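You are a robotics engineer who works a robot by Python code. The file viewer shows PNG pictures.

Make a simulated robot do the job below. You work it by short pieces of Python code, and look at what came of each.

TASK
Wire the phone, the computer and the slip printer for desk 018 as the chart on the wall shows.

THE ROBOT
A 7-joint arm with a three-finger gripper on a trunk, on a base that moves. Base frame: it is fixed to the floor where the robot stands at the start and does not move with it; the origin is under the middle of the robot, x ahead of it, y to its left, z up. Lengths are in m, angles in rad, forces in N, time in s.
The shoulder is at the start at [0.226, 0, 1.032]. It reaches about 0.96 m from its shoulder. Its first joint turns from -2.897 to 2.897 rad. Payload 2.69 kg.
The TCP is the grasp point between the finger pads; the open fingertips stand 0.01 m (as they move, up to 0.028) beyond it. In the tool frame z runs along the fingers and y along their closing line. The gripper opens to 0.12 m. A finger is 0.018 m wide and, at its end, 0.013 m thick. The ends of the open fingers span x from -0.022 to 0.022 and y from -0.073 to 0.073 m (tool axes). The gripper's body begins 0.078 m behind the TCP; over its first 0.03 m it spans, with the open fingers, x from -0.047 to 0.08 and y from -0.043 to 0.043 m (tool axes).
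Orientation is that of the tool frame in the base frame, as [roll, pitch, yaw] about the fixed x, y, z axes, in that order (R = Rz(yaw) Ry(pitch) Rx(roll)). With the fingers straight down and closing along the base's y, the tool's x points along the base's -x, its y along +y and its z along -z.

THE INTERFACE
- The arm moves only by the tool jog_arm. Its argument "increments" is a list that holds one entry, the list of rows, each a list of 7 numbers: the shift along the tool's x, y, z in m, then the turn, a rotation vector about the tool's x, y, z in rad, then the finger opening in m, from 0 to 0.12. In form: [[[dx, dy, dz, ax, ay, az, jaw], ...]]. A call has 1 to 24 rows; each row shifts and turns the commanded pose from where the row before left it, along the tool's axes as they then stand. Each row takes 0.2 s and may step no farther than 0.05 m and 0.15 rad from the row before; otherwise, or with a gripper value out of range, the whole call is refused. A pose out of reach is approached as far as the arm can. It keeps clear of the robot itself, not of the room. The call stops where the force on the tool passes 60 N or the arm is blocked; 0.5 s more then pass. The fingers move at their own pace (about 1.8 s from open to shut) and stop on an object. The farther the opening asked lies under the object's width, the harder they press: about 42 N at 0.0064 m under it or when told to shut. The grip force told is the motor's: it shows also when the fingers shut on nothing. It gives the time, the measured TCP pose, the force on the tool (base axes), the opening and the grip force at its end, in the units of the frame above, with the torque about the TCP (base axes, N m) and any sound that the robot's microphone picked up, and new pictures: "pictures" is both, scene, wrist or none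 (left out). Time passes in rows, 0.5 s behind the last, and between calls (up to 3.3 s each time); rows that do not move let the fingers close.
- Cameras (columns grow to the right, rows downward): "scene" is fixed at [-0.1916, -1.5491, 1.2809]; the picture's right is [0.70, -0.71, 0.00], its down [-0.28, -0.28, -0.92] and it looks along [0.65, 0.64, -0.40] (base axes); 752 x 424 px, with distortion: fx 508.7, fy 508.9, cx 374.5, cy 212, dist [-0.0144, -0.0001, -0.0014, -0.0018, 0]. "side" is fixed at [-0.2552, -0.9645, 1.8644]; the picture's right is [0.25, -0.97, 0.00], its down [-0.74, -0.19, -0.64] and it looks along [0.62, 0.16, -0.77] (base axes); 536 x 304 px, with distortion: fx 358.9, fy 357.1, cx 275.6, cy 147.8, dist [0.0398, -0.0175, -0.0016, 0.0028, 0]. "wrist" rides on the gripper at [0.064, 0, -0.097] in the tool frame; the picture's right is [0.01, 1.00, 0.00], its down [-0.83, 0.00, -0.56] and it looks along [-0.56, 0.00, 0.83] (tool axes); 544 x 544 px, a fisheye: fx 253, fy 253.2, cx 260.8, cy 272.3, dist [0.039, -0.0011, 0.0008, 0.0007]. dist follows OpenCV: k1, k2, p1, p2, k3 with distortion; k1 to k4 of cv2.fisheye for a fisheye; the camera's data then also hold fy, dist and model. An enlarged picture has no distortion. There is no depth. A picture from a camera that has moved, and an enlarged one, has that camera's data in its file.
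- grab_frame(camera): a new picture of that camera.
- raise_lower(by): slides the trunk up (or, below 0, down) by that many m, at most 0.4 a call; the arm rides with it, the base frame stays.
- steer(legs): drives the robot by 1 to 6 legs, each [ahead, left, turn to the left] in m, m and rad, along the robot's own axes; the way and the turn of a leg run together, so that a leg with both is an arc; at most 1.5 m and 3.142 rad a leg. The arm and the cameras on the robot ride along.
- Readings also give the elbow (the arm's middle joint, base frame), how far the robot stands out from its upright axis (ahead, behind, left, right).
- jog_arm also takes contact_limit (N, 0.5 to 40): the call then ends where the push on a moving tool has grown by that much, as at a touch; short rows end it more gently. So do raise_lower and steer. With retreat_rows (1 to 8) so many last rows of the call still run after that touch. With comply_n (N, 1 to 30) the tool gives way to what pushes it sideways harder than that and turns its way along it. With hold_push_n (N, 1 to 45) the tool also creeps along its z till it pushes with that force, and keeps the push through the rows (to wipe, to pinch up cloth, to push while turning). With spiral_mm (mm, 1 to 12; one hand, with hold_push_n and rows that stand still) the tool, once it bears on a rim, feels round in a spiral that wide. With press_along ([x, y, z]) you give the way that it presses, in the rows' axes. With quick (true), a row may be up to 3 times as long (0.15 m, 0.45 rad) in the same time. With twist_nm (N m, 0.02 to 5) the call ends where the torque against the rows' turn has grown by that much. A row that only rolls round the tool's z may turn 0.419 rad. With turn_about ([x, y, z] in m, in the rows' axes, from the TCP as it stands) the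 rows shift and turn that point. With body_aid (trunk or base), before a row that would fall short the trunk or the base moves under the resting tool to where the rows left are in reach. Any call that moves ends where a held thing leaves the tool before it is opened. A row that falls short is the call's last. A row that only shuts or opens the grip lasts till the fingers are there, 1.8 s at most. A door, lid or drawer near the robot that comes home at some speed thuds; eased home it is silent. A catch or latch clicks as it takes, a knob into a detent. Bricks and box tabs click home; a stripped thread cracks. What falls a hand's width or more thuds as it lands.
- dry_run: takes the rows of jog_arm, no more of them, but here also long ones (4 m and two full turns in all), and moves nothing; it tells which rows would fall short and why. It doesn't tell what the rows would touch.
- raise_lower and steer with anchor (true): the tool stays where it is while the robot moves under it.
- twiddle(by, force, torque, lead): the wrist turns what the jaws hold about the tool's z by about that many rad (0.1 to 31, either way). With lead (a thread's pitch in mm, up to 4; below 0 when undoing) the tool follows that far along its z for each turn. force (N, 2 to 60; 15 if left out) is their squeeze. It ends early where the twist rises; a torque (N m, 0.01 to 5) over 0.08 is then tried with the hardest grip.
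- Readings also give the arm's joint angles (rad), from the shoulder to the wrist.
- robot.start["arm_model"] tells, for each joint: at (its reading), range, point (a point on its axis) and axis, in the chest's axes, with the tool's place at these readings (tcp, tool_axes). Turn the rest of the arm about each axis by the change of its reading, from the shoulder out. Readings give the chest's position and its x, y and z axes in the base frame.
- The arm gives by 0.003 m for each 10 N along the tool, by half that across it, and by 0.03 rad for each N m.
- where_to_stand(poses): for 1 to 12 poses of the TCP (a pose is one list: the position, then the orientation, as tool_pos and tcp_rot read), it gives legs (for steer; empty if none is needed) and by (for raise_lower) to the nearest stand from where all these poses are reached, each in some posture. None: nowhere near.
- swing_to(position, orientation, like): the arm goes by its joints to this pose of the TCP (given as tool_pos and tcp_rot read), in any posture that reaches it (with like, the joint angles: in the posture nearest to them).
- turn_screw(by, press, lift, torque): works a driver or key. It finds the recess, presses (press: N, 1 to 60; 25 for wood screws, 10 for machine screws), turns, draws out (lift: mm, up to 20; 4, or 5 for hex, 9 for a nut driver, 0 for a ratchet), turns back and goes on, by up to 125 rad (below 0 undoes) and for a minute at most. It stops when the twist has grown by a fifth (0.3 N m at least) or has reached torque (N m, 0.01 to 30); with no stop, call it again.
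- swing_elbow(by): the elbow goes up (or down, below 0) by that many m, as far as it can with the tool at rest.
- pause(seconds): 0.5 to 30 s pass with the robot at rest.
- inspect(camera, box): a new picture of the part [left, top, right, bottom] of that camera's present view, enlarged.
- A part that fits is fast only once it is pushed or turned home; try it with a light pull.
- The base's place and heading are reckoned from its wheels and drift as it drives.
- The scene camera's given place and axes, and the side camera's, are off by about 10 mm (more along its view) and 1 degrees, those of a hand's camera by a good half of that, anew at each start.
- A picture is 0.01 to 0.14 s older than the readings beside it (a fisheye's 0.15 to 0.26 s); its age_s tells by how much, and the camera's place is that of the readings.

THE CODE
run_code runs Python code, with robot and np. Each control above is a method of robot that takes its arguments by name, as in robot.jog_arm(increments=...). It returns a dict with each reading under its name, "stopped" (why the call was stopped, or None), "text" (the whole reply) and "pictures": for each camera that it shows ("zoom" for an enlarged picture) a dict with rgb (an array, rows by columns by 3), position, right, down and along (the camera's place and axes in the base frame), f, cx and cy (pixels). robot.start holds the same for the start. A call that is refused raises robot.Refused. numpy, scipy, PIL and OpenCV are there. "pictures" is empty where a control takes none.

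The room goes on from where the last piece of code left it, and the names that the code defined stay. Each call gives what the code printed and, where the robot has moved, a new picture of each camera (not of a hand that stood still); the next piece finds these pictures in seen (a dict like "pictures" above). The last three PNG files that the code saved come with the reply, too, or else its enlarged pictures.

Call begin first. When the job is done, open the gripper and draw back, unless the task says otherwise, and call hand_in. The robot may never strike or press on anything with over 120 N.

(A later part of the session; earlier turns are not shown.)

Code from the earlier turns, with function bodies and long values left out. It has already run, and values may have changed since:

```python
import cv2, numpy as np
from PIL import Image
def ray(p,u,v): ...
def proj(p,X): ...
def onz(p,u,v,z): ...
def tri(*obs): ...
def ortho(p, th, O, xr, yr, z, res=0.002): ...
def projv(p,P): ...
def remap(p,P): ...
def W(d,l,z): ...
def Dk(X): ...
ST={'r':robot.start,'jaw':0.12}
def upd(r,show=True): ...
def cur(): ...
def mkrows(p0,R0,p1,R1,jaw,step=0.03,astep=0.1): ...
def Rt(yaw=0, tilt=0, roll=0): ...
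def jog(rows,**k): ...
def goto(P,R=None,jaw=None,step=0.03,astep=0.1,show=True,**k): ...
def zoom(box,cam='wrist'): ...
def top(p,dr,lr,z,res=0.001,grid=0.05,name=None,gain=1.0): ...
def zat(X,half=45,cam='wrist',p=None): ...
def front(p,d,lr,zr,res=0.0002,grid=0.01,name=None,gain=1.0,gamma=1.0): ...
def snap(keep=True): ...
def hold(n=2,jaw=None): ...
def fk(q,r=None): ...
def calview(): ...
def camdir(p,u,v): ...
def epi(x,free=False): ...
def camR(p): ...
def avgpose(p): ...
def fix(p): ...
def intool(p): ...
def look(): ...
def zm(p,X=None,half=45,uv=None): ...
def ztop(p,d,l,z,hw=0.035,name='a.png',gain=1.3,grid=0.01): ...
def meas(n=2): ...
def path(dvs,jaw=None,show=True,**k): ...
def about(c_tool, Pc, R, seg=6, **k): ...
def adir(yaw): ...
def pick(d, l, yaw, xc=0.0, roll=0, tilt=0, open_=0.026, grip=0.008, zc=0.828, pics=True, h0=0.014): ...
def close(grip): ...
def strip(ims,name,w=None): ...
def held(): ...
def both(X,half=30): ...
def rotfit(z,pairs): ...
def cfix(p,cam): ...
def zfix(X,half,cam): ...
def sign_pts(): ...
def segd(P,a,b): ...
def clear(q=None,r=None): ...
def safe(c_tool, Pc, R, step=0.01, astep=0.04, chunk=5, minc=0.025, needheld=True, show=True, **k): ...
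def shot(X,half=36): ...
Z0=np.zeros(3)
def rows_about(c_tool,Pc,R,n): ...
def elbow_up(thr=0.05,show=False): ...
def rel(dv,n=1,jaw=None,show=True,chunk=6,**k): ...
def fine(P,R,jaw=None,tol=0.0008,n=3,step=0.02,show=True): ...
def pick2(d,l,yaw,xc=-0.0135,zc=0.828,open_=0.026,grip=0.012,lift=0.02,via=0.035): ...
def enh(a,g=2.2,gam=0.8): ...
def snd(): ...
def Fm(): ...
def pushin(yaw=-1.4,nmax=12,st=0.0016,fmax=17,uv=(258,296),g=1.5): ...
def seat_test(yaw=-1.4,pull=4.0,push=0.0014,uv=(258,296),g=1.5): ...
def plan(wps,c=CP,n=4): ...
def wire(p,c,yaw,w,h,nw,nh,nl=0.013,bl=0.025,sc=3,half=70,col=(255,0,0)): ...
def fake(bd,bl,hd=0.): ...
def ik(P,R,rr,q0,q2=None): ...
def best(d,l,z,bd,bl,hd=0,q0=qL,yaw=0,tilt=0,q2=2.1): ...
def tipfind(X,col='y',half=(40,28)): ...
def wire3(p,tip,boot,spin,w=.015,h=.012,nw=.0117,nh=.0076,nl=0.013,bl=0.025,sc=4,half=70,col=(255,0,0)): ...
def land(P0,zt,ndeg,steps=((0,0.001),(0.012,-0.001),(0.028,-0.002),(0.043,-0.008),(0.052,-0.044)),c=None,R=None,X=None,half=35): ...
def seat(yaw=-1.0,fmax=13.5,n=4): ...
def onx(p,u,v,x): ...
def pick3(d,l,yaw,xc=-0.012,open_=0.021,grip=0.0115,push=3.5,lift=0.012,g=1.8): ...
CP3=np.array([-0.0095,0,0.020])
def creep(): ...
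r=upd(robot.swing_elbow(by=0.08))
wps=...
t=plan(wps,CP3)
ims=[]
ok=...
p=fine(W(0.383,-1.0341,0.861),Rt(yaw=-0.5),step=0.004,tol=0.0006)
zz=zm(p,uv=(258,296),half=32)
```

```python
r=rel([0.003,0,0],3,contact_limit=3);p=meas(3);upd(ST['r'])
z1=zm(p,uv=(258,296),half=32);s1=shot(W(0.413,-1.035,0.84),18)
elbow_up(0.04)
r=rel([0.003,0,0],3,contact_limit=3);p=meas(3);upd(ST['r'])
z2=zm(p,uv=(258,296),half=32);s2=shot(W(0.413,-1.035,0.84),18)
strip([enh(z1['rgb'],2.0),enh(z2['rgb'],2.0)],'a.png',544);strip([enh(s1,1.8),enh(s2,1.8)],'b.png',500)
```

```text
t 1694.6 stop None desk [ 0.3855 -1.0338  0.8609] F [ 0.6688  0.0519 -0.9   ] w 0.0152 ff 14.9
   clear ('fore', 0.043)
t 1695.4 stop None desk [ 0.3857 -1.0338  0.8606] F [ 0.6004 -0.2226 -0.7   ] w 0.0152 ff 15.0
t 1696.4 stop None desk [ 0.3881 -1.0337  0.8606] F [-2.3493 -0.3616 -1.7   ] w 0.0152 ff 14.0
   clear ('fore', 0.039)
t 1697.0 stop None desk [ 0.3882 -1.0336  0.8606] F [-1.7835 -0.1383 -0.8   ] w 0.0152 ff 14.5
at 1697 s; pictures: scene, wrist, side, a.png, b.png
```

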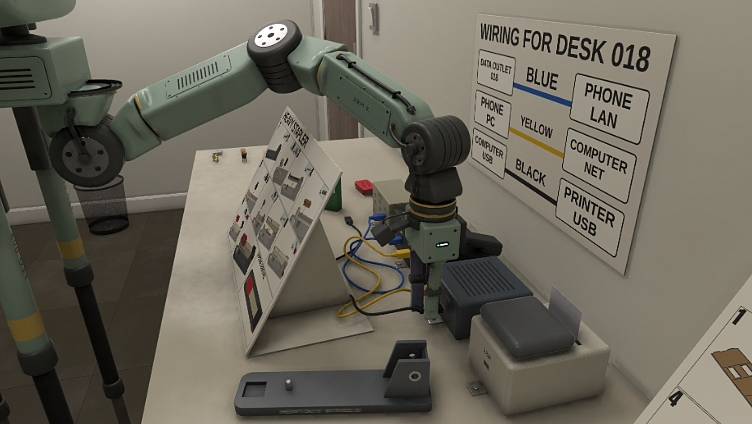

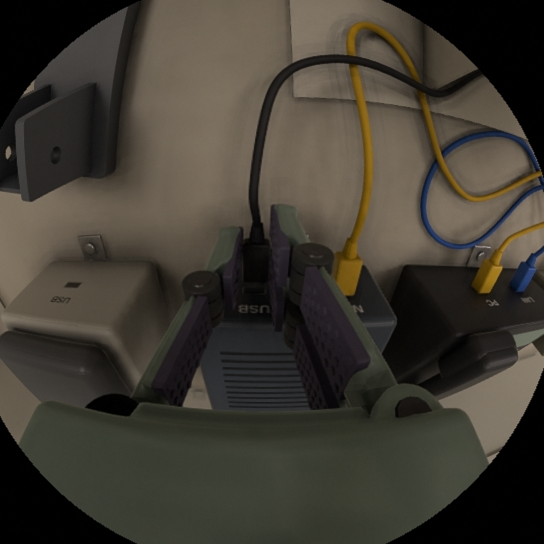

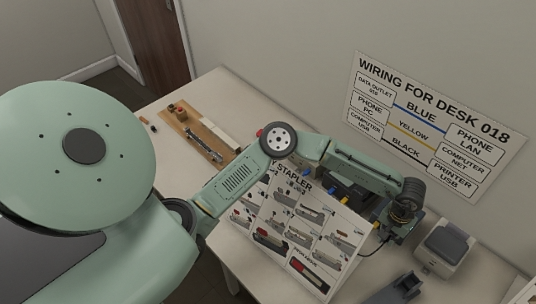

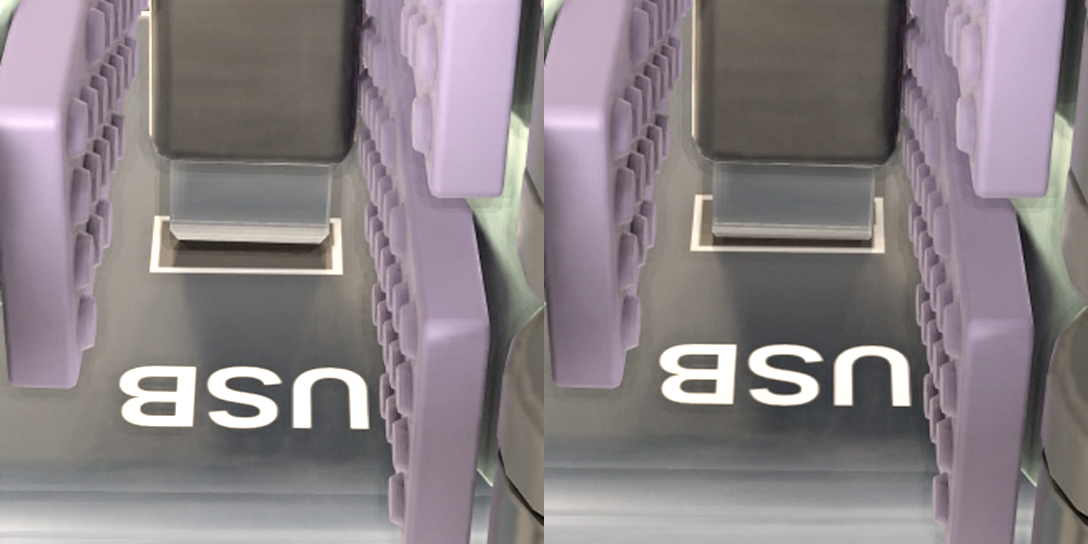

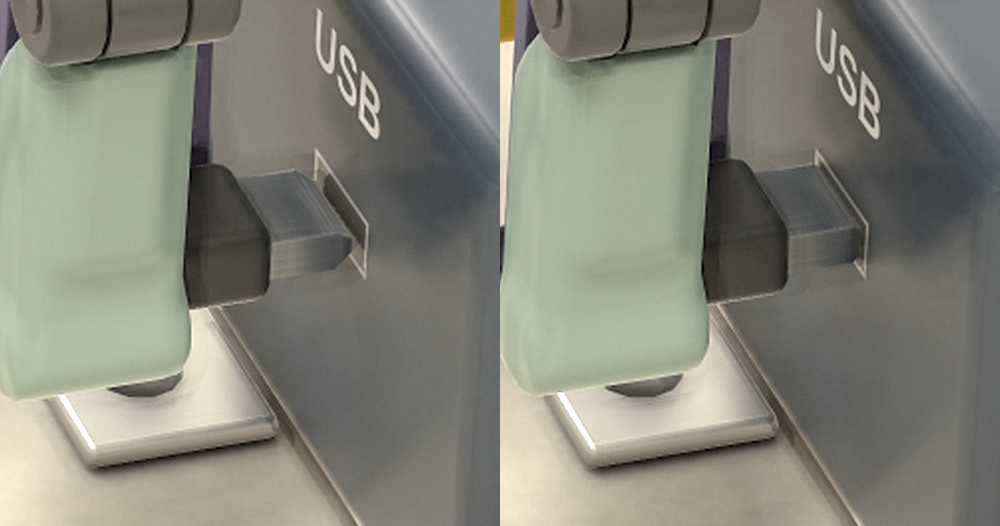

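```python
elbow_up(0.06,True);hold(3)
pushin(yaw=-1.0,nmax=12,st=0.0014,fmax=14,g=2.0)
Image.fromarray(enh(zfix(W(0.41,-1.035,0.84),20,'scene')['rgb'],1.8)).save('b.png')
```

```text
elbow up [ 0.2055 -0.7414  1.2143] {'upper': 0.105, 'elbow': 0.088, 'fore': 0.048, 'wrist': 0.062, 'hand': 0.062, 'cam': 0.072, 'fing': 0.102}
0 [ 0.389  -1.0329  0.8614] [-3.0498  0.8624 -0.24  ] None [] 0.0152 0.048
1 [ 0.3894 -1.0329  0.8615] [-4.5297  0.6265 -0.15  ] None [] 0.0152 0.047
2 [ 0.3896 -1.0345  0.861 ] [-6.1369  1.1074 -0.54  ] None [] 0.0152 0.045
3 [ 0.3911 -1.0335  0.8603] [-8.1763  1.492   0.59  ] None [] 0.0152 0.044
4 [ 0.3914 -1.0334  0.8603] [-9.6026  0.565  -0.6   ] None [] 0.0152 0.042
5 [ 0.3913 -1.035   0.8612] [-11.0593   1.6497   0.25  ] None [] 0.0152 0.044
6 [ 0.3944 -1.0345  0.8605] [-7.9964 -0.9432 -0.04  ] None ['heard: snap'] 0.0152 0.043
at 1707 s; pictures: scene, wrist, side, a.png, b.png
```

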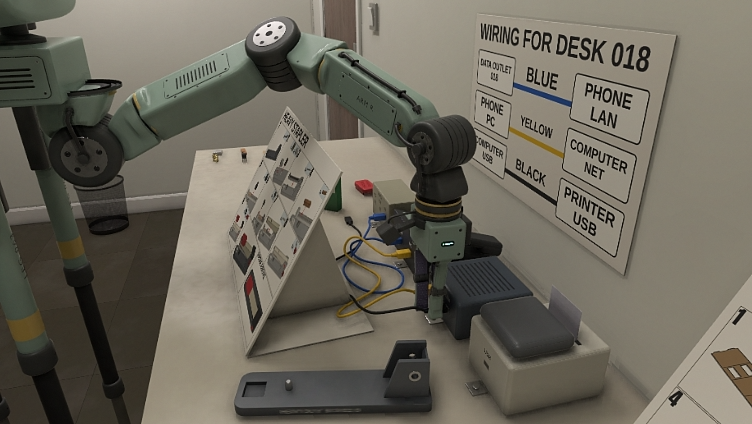

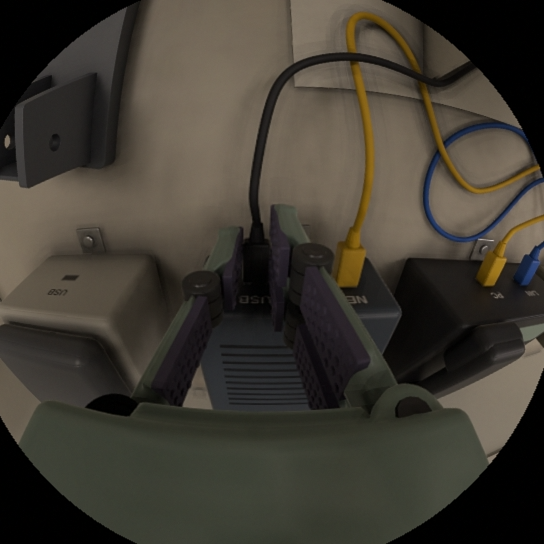

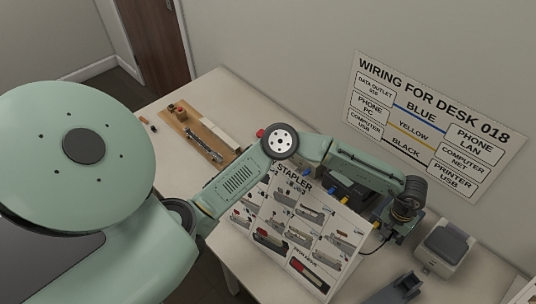

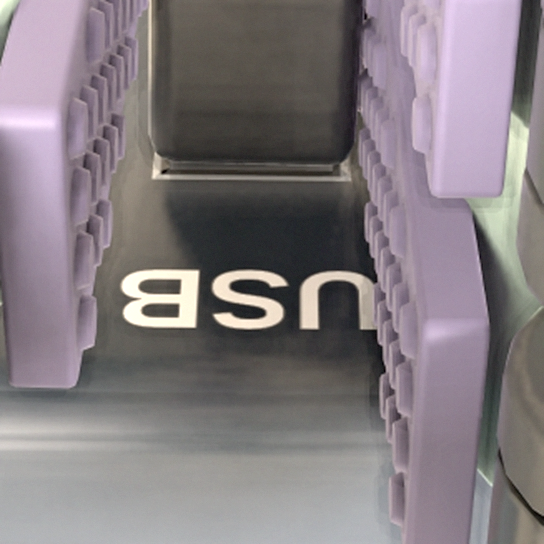

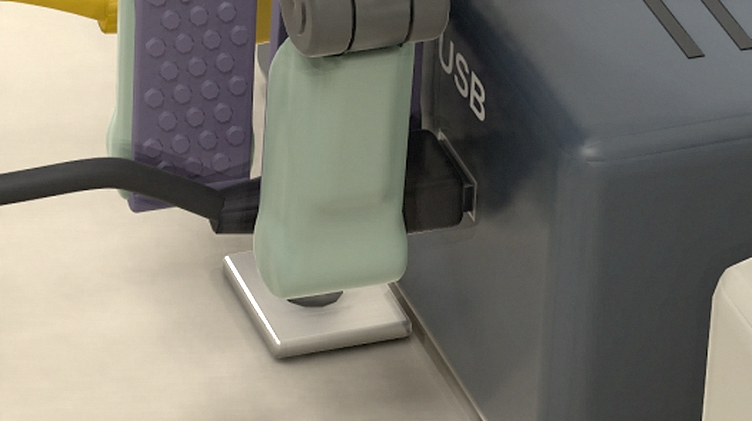

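```python
elbow_up(0.06);hold(2)
seat(fmax=12.5,n=5)
p=look();Image.fromarray(enh(zm(p,uv=(258,296),half=32)['rgb'],2.0)).save('a.png')
Image.fromarray(enh(zfix(W(0.41,-1.035,0.84),20,'scene')['rgb'],1.8)).save('b.png')
```

```text
seat [ 0.3951 -1.0346  0.8606] [-8.8548  0.5243 -0.14  ] []
seat [ 0.3964 -1.0335  0.8611] [-11.124    0.9808   0.22  ] []
seat [ 0.3967 -1.0335  0.8612] [-13.8592   0.6206   0.22  ] []
at 1712 s; pictures: scene, wrist, side, a.png, b.png
```

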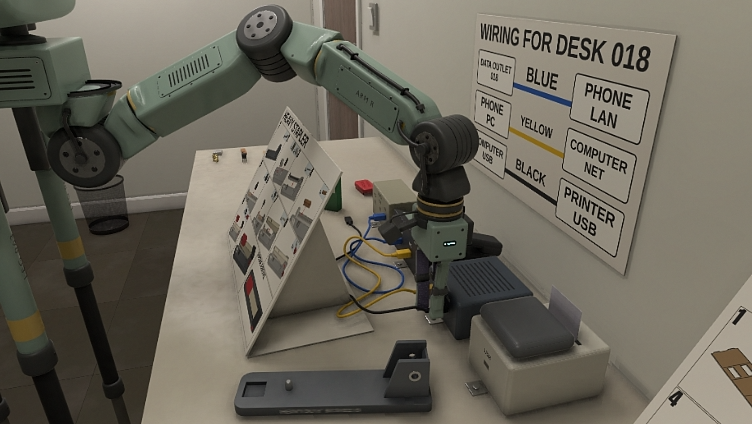

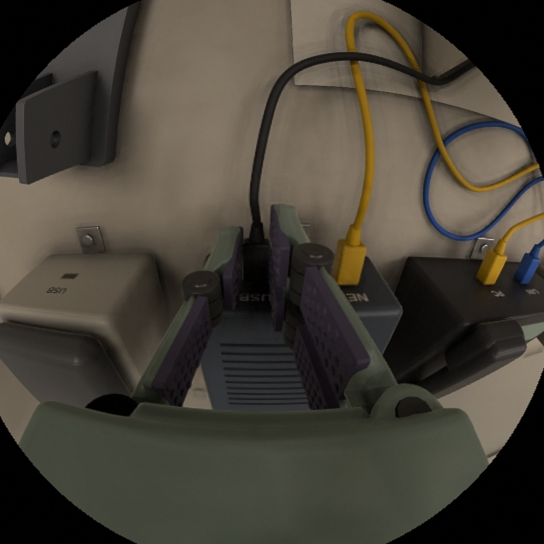

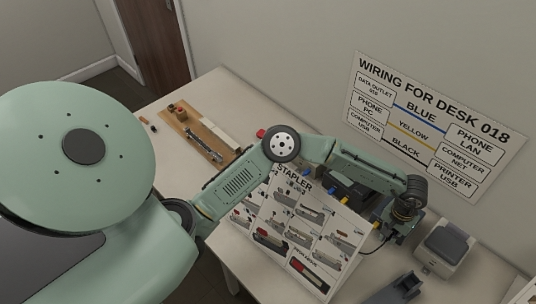

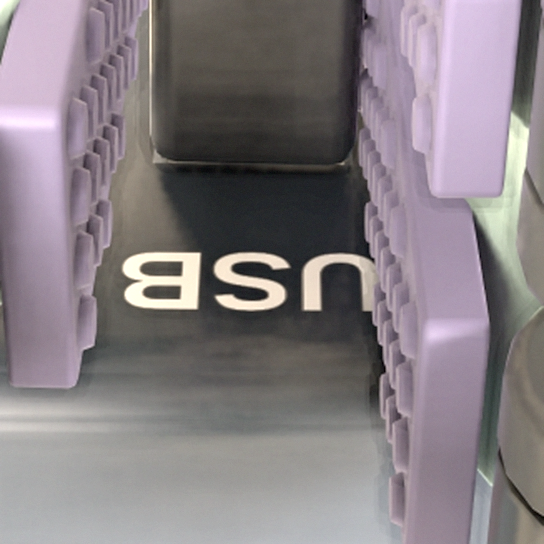

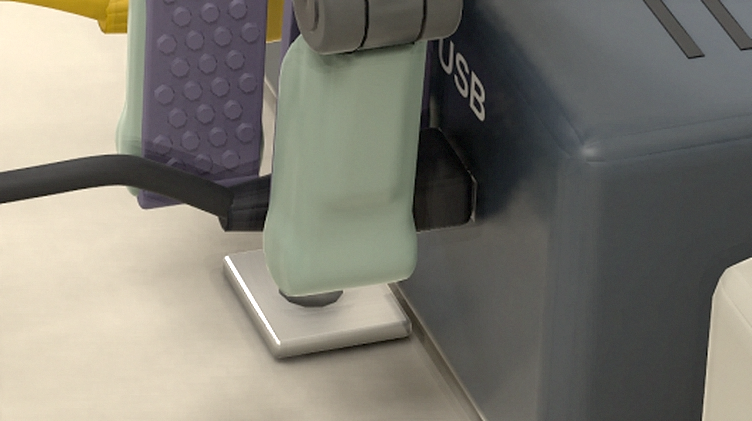

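```python
elbow_up(0.06);hold(2)
seat_test(yaw=-1.0,pull=2.5,push=0.0,g=2.0)
elbow_up(0.06)
hold(1,0.024);hold(3);upd(ST['r'])
rel([-0.005,0,0.015],3);elbow_up(0.07);rel([0,0,0.025],3);elbow_up(0.07)
ok=safe(Z0,W(0.392,-1.035,0.965),Rt(yaw=0),step=0.012,needheld=False,minc=0.015,chunk=3)
p_r2=meas(2)
Image.fromarray(enh(zfix(W(0.41,-1.01,0.84),30,'scene')['rgb'],1.8)).save('b.png')
```

```text
push [ 0.3967 -1.0337  0.8616] [-14.5432   0.128    0.66  ] []
0 [ 0.3967 -1.0335  0.8611] [-12.802   -0.5174  -0.26  ] [] []
1 [ 0.3966 -1.0334  0.8609] [-8.4849 -1.3533 -0.71  ] [] []
2 [ 0.3965 -1.0335  0.8609] [-5.9567 -1.8525 -0.54  ] [] []
3 [ 0.3964 -1.0335  0.8608] [-3.4662 -2.386  -0.54  ] [] []
4 [ 0.3964 -1.0335  0.8607] [-1.0788 -2.5732 -0.52  ] [] []
5 [ 0.3962 -1.0333  0.8606] [ 3.4464 -4.3573 -0.65  ] [] []
rest [-3.1583 -3.811  -0.28  ]
t 1724.6 stop None desk [ 0.3965 -1.0332  0.8608] F [ 0.2748 -0.6515  0.3   ] w 0.0245 ff 0.1
t 1725.6 stop None desk [ 0.3934 -1.0325  0.8762] F [ 0.0861 -0.5316  0.7   ] w 0.0245 ff 0.0
   clear ('fore', 0.056)
t 1727.4 stop None desk [ 0.3922 -1.0334  0.9013] F [0.3083 0.6519 0.6   ] w 0.0245 ff 0.0
   clear ('cam', 0.056)
at [ 0.3929 -1.0327  0.9659] ang err 0.2 elbow [ 0.212  -0.7221  1.2076] q [-0.012, 2.098, 1.854, 1.248, -2.161, -1.503, -1.136] w 0.0245 worst 0.033 {'upper': 0.092, 'elbow': 0.074, 'fore': 0.094, 'wrist': 0.123, 'hand': 0.067, 'cam': 0.033, 'fing': 0.088}
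at 1730 s; pictures: scene, wrist, side, a.png, b.png
```

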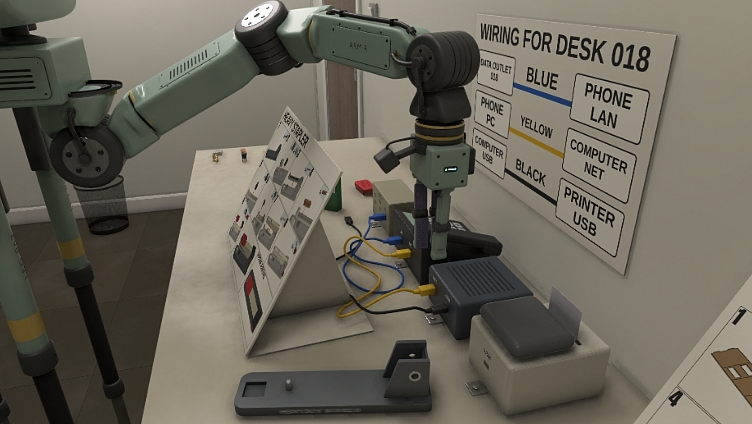

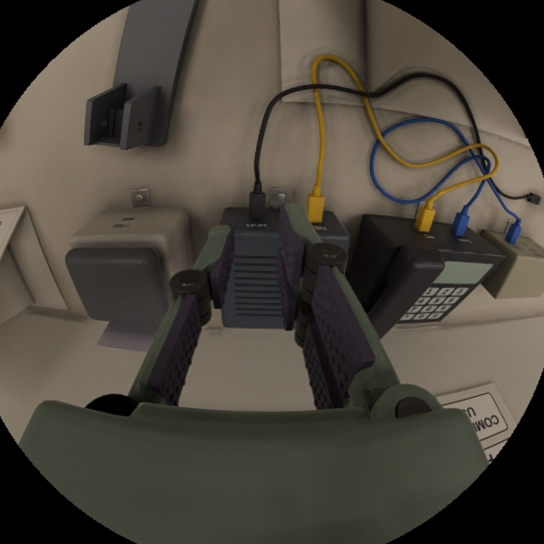

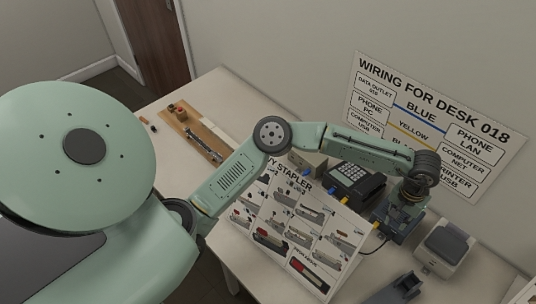

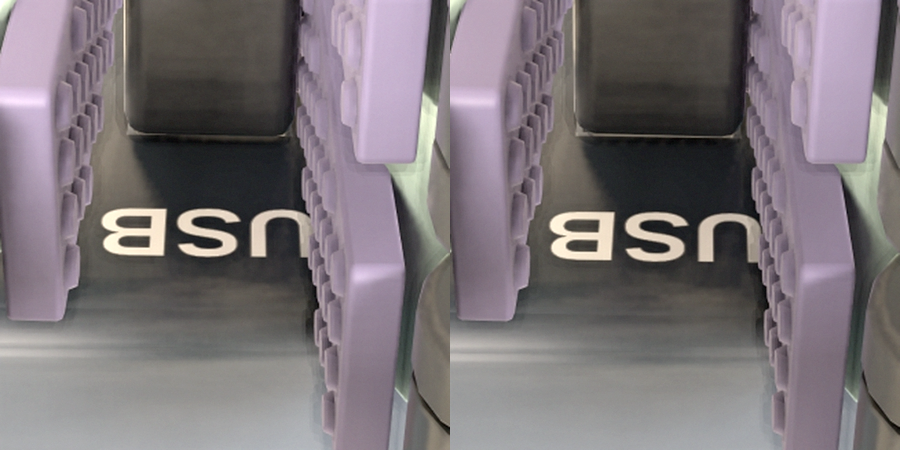

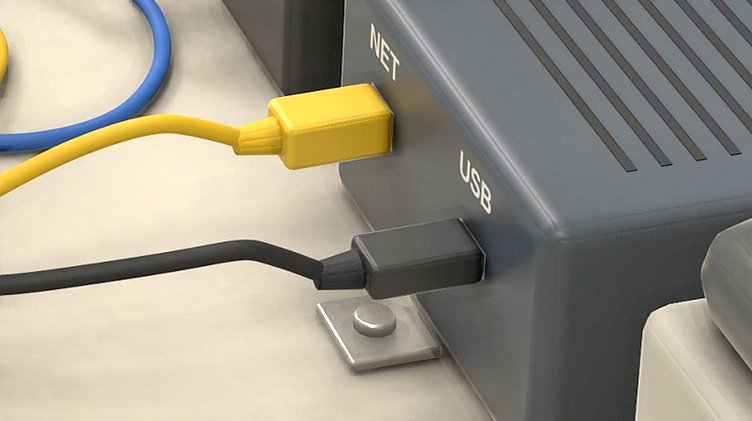

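```python
ok=safe(Z0,W(0.392,-0.90,0.965),Rt(yaw=0),step=0.015,needheld=False,minc=0.015,chunk=4)
if ok: ok=safe(Z0,W(0.39,-0.76,0.955),Rt(yaw=0),step=0.015,needheld=False,minc=0.015,chunk=4)
p=meas(2)
Image.fromarray(enh(zm(p,X=W(0.32,-0.79,0.83),half=90)['rgb'],1.6)).save('a.png')
top(p,(0.22,0.43),(-1.0,-0.56),0.81,res=0.0004,name='b.png')
Image.fromarray(enh(zfix(W(0.33,-0.76,0.83),35,'scene')['rgb'],1.5)).save('c.png')
```

```text
at [ 0.3907 -0.9006  0.9637] ang err 0.1 elbow [ 0.1978 -0.5955  1.2186] q [-0.414, 2.117, 1.695, 1.566, -2.122, -1.468, -1.086] w 0.0245 worst 0.032 {'upper': 0.107, 'elbow': 0.09, 'fore': 0.101, 'wrist': 0.124, 'hand': 0.07, 'cam': 0.035, 'fing': 0.091}
at [ 0.3916 -0.7597  0.955 ] ang err 0.1 elbow [ 0.1609 -0.4799  1.1567] q [-0.768, 1.913, 1.457, 1.726, -1.929, -1.623, -0.983] w 0.0245 worst 0.04 {'upper': 0.123, 'elbow': 0.107, 'fore': 0.063, 'wrist': 0.125, 'hand': 0.08, 'cam': 0.046, 'fing': 0.103}
at 1740 s; pictures: scene, wrist, side, a.png, b.png, c.png
```

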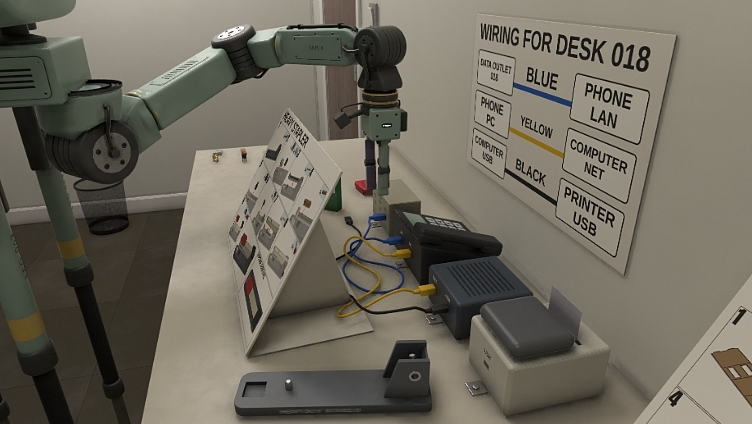

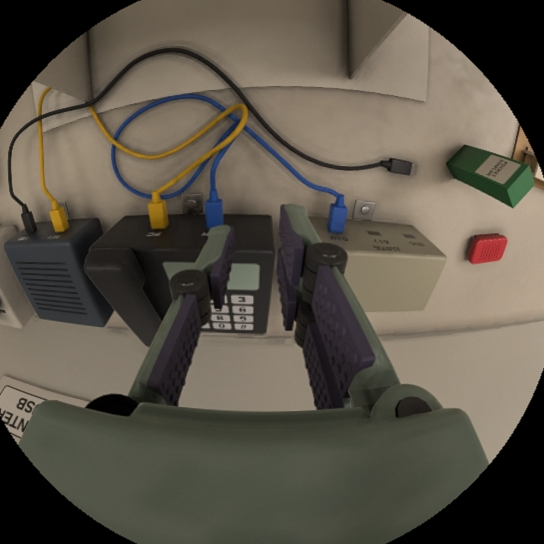

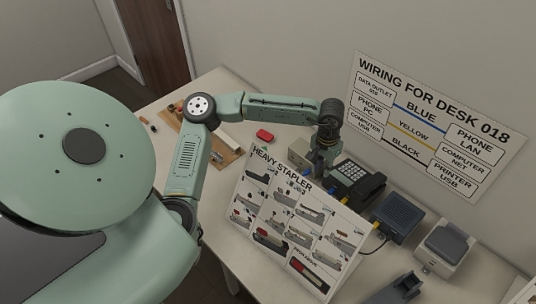

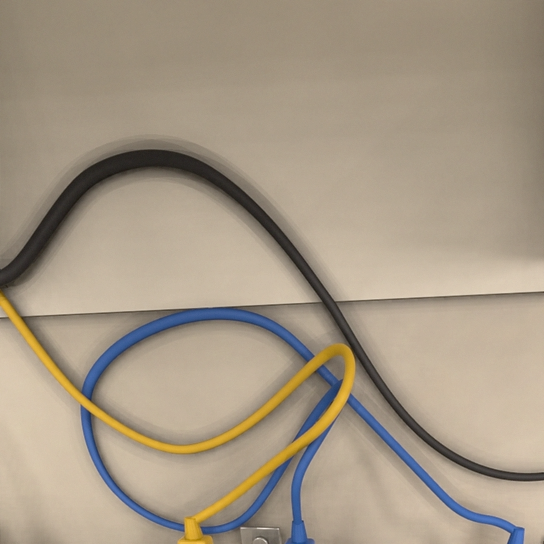

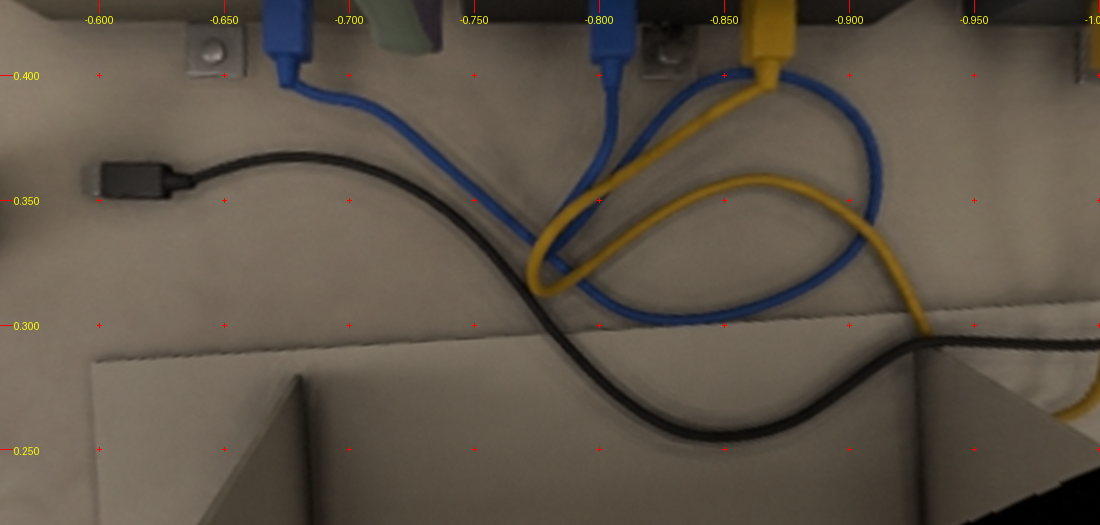

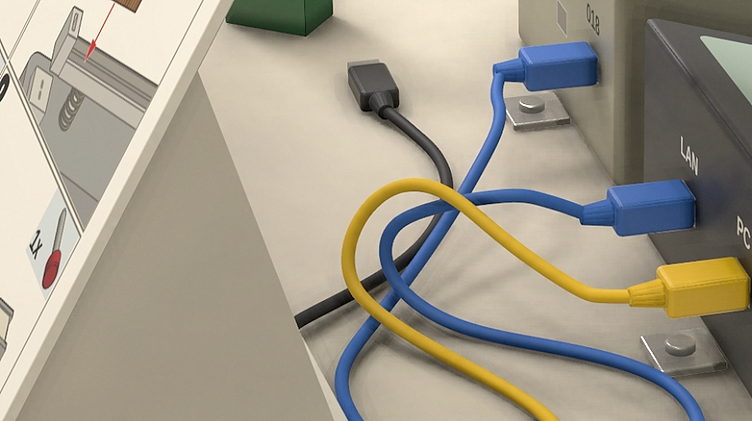

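```python
print(best(0.358,-0.626,0.828,-0.328,-0.693,yaw=89,q0=np.array(ST['r']['joint angles'])))
print(best(0.358,-0.626,0.828,-0.328,-0.60,yaw=89,q0=np.array(ST['r']['joint angles'])))
elbow_up(0.08)
ok=safe(Z0,W(0.375,-0.66,0.95),Rt(yaw=45),step=0.015,astep=0.08,needheld=False,minc=0.015,chunk=4)
if ok: ok=safe(Z0,W(0.362,-0.628,0.93),Rt(yaw=89),step=0.015,astep=0.08,needheld=False,minc=0.015,chunk=4)
hold(2,0.021);elbow_up(0.08)
p=fine(W(0.358,-0.627,0.86),Rt(yaw=89),n=2,step=0.008);print(clear())
ztop(p,0.358,-0.614,0.8125,0.03,'a.png');Image.fromarray(enh(np.array(Image.open('a.png').convert('RGB')),1.6)).save('a.png')
```

```text
(np.float64(0.0), 0.018, 0.052, 0.057, 0.089, array([ 0.09, -0.43,  1.2 ]), array([-1.05,  2.1 ,  1.88,  1.94, -2.  , -1.13, -2.26]))
(np.float64(0.0), 0.032, 0.052, 0.057, 0.089, array([ 0.13, -0.38,  1.2 ]), array([-0.86,  2.1 ,  1.87,  1.95, -2.  , -1.13, -2.47]))
at [ 0.377  -0.6604  0.949 ] ang err 0.4 elbow [ 0.1052 -0.42    1.1533] q [-1.011, 1.895, 1.433, 1.799, -1.923, -1.623, -1.602] w 0.0245 worst 0.045 {'upper': 0.175, 'elbow': 0.177, 'fore': 0.073, 'wrist': 0.116, 'hand': 0.073, 'cam': 0.056, 'fing': 0.098}
at [ 0.361  -0.6266  0.9291] ang err 0.3 elbow [ 0.0796 -0.4022  1.1551] q [-1.112, 1.904, 1.47, 1.869, -1.915, -1.564, -2.316] w 0.0245 worst 0.058 {'upper': 0.195, 'elbow': 0.209, 'fore': 0.067, 'wrist': 0.091, 'hand': 0.058, 'cam': 0.085, 'fing': 0.09}
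fine [ 0.3584 -0.628   0.8597] err [-0.4459  0.9697  0.3398] [-0.0721  0.22   -0.1651] F [ 0.2777  0.2368 -0.03  ] w 0.0213 ('fore', 0.034)
{'upper': 0.207, 'elbow': 0.213, 'fore': 0.034, 'wrist': 0.055, 'hand': 0.056, 'cam': 0.099, 'fing': 0.071}
at 1754 s; pictures: scene, wrist, side, a.png
```

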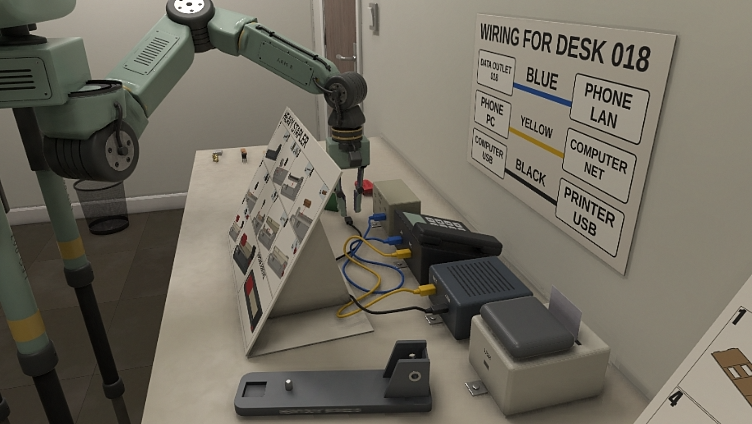

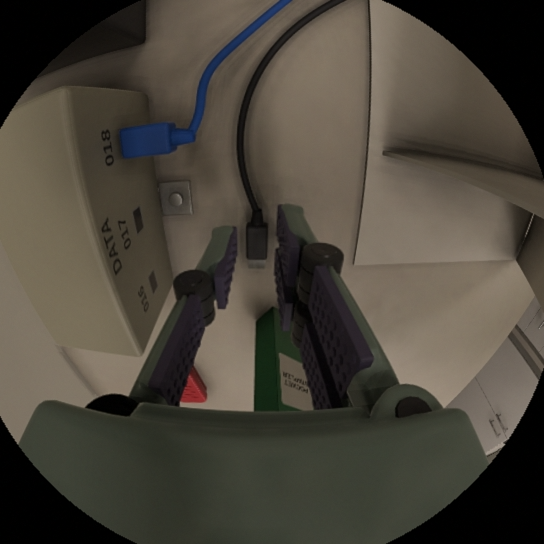

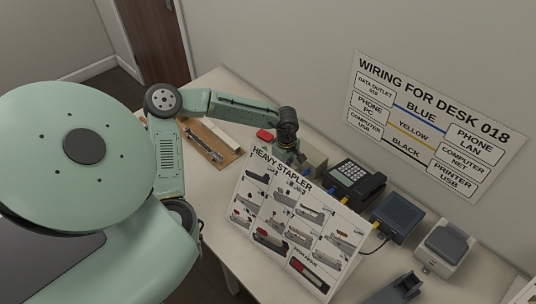

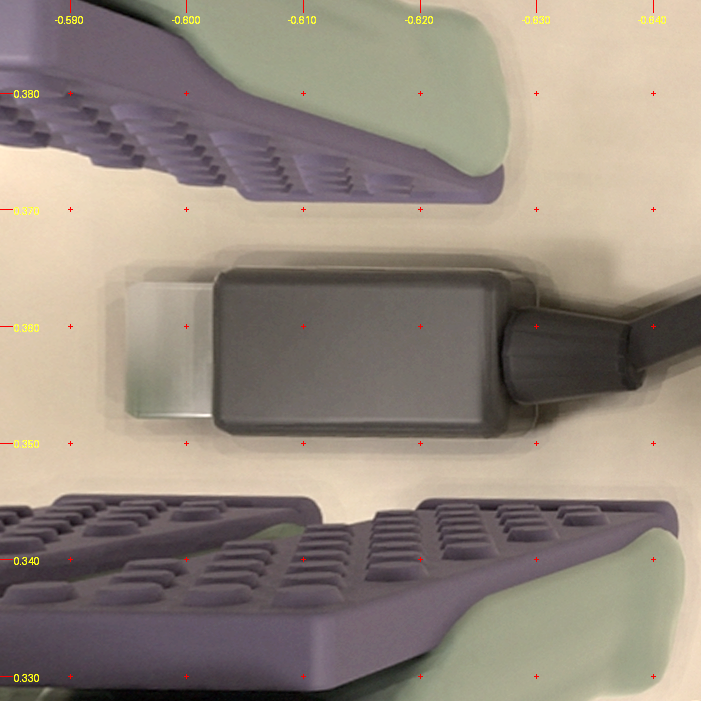

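```python
elbow_up(0.08)
print(pick3(0.3578,-0.6148,89.7,xc=-0.012,grip=0.0118));print(clear())
```

```text
fine [ 0.3558 -0.6273  0.8378] err [1.9621 0.4897 0.2383] [-0.2346  0.2383 -0.0906] F [ 0.3396 -0.0409 -0.13  ] w 0.0213 ('fore', 0.022)
touch [ 0.3556 -0.6279  0.8276] True
t 1767.3 stop None desk [ 0.3569 -0.6261  0.8284] F [0.1196 0.7718 3.6   ] w 0.0213 ff 0.1
t 1769.1 stop None desk [ 0.3566 -0.6285  0.8279] F [-0.0861  0.5316  2.8   ] w 0.0151 ff 15.9
t 1771.1 stop None desk [ 0.3574 -0.6274  0.8375] F [ 0.0688 -0.3087 -0.3   ] w 0.0151 ff 16.0
   clear ('fore', 0.02)
t 1772.2 stop None desk [ 0.3572 -0.6275  0.8372] F [0.5143 0.309  0.    ] w 0.0151 ff 16.1
True
{'upper': 0.195, 'elbow': 0.202, 'fore': 0.02, 'wrist': 0.052, 'hand': 0.057, 'cam': 0.093, 'fing': 0.067}
at 1772 s; pictures: scene, wrist, side, a.png
```

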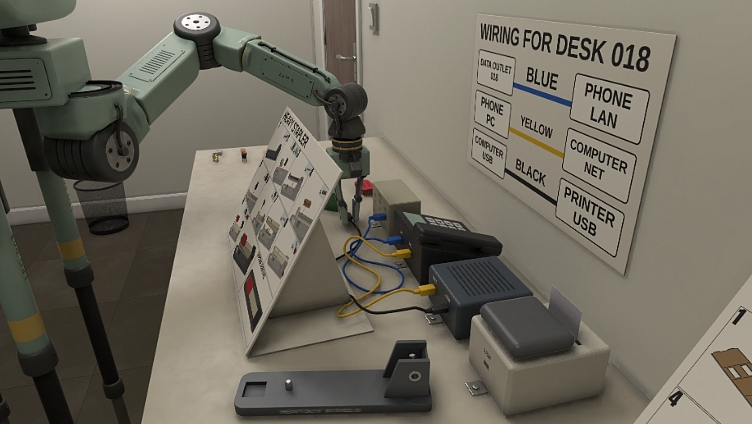

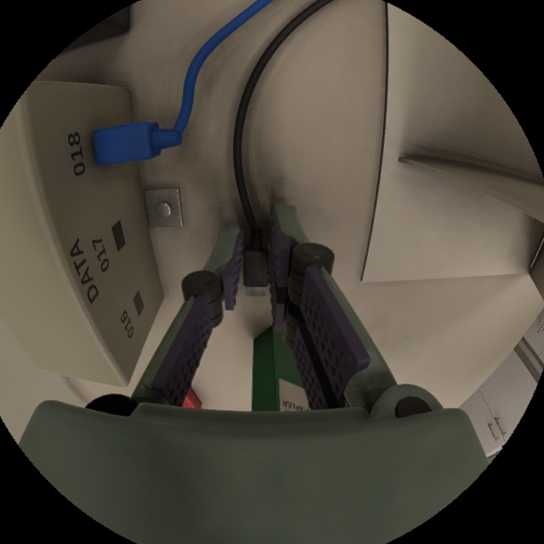

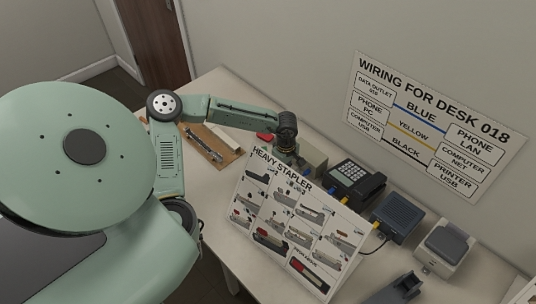

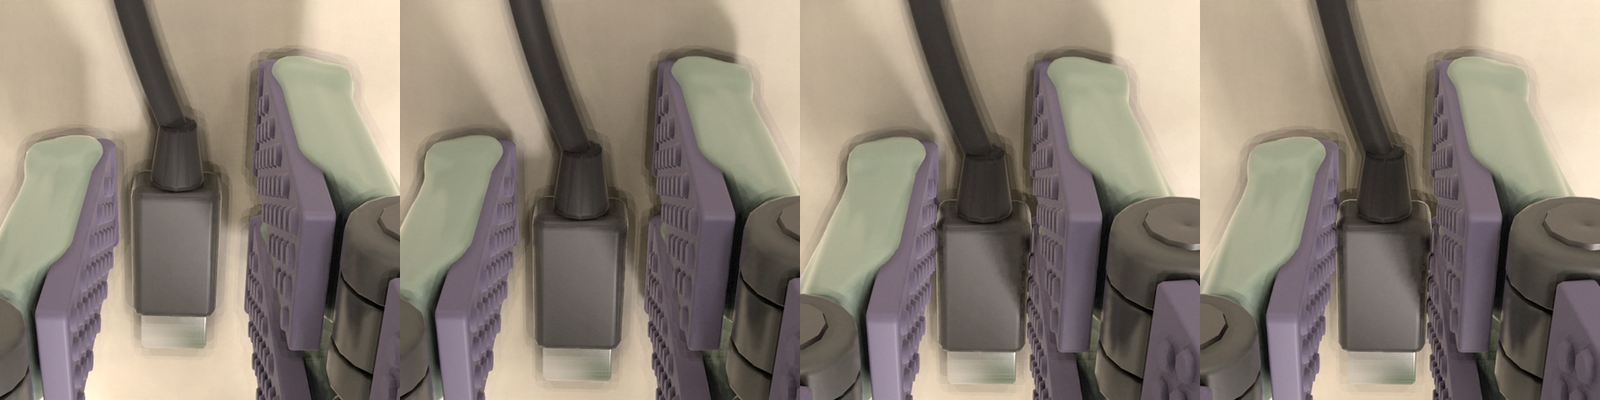

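```python
zref2=creep()
ims=[]
for P,R in [(W(0.357,-0.635,0.91),Rt(yaw=89)),(W(0.352,-0.67,1.0),Rt(yaw=85)),(W(0.358,-0.76,1.07),Rt(yaw=70))]:
    elbow_up(0.06)
    ok=safe(Z0,P,R,step=0.008,chunk=4,minc=0.015)
    ims.append(enh(shot(W(0.34,-0.78,0.87),70),1.4));print(Fm())
    if not ok: break
strip(ims,'a.png',480)
```

```text
at [ 0.3574 -0.6346  0.9113] ang err 0.2 elbow [ 0.0663 -0.429   1.2168] q [-1.105, 2.122, 1.665, 1.902, -2.073, -1.319, -2.257] w 0.0151 worst 0.036 {'upper': 0.213, 'elbow': 0.224, 'fore': 0.066, 'wrist': 0.078, 'hand': 0.055, 'cam': 0.083, 'fing': 0.081}
[-0.6346  0.0853 -0.4   ]
at [ 0.3505 -0.6702  0.9999] ang err 0.3 elbow [ 0.0973 -0.4198  1.1702] q [-1.035, 1.943, 1.316, 1.826, -1.997, -1.705, -2.347] w 0.0151 worst 0.048 {'upper': 0.188, 'elbow': 0.19, 'fore': 0.105, 'wrist': 0.139, 'hand': 0.048, 'cam': 0.074, 'fing': 0.066}
[0.6166 1.3038 0.1   ]
at [ 0.3578 -0.7592  1.0699] ang err 0.3 elbow [ 0.1416 -0.4857  1.2031] q [-0.792, 2.033, 1.255, 1.653, -2.073, -1.813, -2.213] w 0.0151 worst 0.054 {'upper': 0.15, 'elbow': 0.138, 'fore': 0.132, 'wrist': 0.203, 'hand': 0.082, 'cam': 0.107, 'fing': 0.067}
[-0.7034  0.394   0.4   ]
at 1786 s; pictures: scene, wrist, side, a.png
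```

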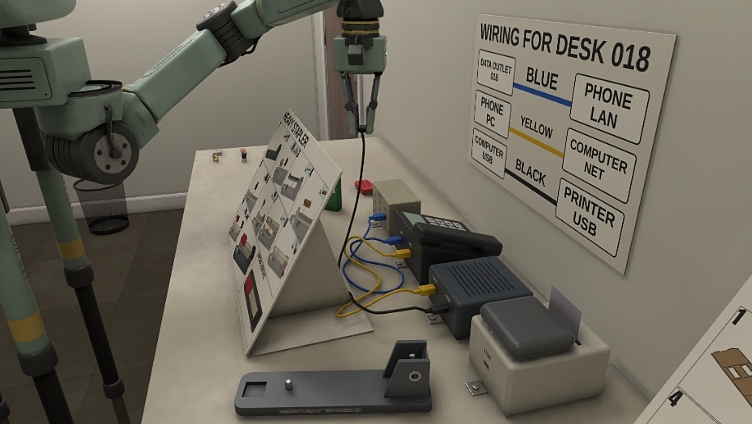

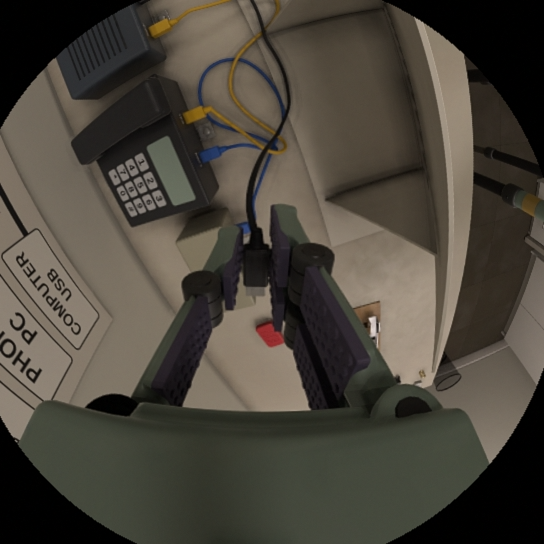

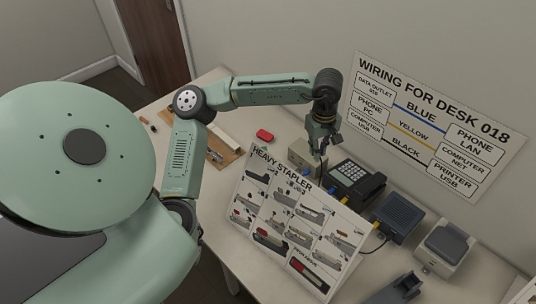

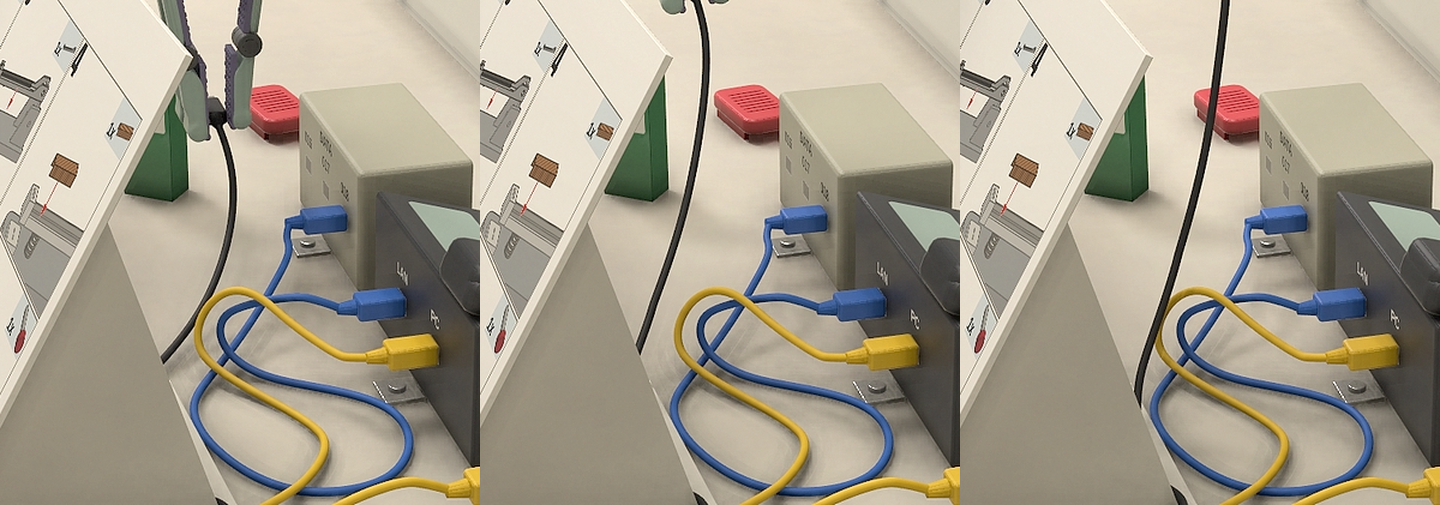

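```python
ok=safe(Z0,W(0.39,-0.80,1.09),Rt(yaw=0),step=0.008,astep=0.06,chunk=4,minc=0.02)
elbow_up(0.2,True)
ims=[enh(shot(W(0.34,-0.9,0.9),95),1.4)]
if ok:
    r=upd(robot.steer(legs=[[0,-0.22,0]]));print(Dk([*r['robot x, y, heading'][:2],0]),r['robot x, y, heading'],held(),clear())
    ims.append(enh(shot(W(0.34,-0.95,0.9),95),1.4))
    ok=safe(Z0,W(0.392,-1.13,1.02),Rt(yaw=0),step=0.008,astep=0.06,chunk=4,minc=0.02)
    ims.append(enh(shot(W(0.34,-1.0,0.9),95),1.4))
strip(ims,'a.png',480)
p=meas(2);p_a=p
strip([enh(zref2,1.6),enh(creep(),1.6)],'b.png',400)
```

```text
at [ 0.3909 -0.801   1.0911] ang err 0.2 elbow [ 0.195  -0.5406  1.1758] q [-0.565, 1.939, 1.183, 1.454, -1.922, -1.976, -1.028] w 0.0151 worst 0.067 {'upper': 0.086, 'elbow': 0.067, 'fore': 0.09, 'wrist': 0.233, 'hand': 0.118, 'cam': 0.119, 'fing': 0.097}
elbow up [ 0.1674 -0.5376  1.2229] {'upper': 0.133, 'elbow': 0.119, 'fore': 0.137, 'wrist': 0.233, 'hand': 0.118, 'cam': 0.119, 'fing': 0.098}
t 1796.3 stop None desk [ 0.3903 -1.015   1.0902] F [ 0.0515 -0.0857 -0.2   ] w 0.0151 ff 16.0
[-0.3346 -0.9104  0.    ] [-0.2527, -0.685, -0.53] True {'upper': 0.132, 'elbow': 0.111, 'fore': 0.137, 'wrist': 0.227, 'hand': 0.108, 'cam': 0.113, 'fing': 0.083}
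at [ 0.3937 -1.1306  1.0209] ang err 0.3 elbow [ 0.2025 -0.8279  1.2137] q [-0.363, 2.1, 1.567, 1.445, -2.094, -1.641, -1.087] w 0.0151 worst 0.056 {'upper': 0.11, 'elbow': 0.09, 'fore': 0.115, 'wrist': 0.195, 'hand': 0.117, 'cam': 0.115, 'fing': 0.131}
at 1804 s; pictures: scene, wrist, side, a.png, b.png
```

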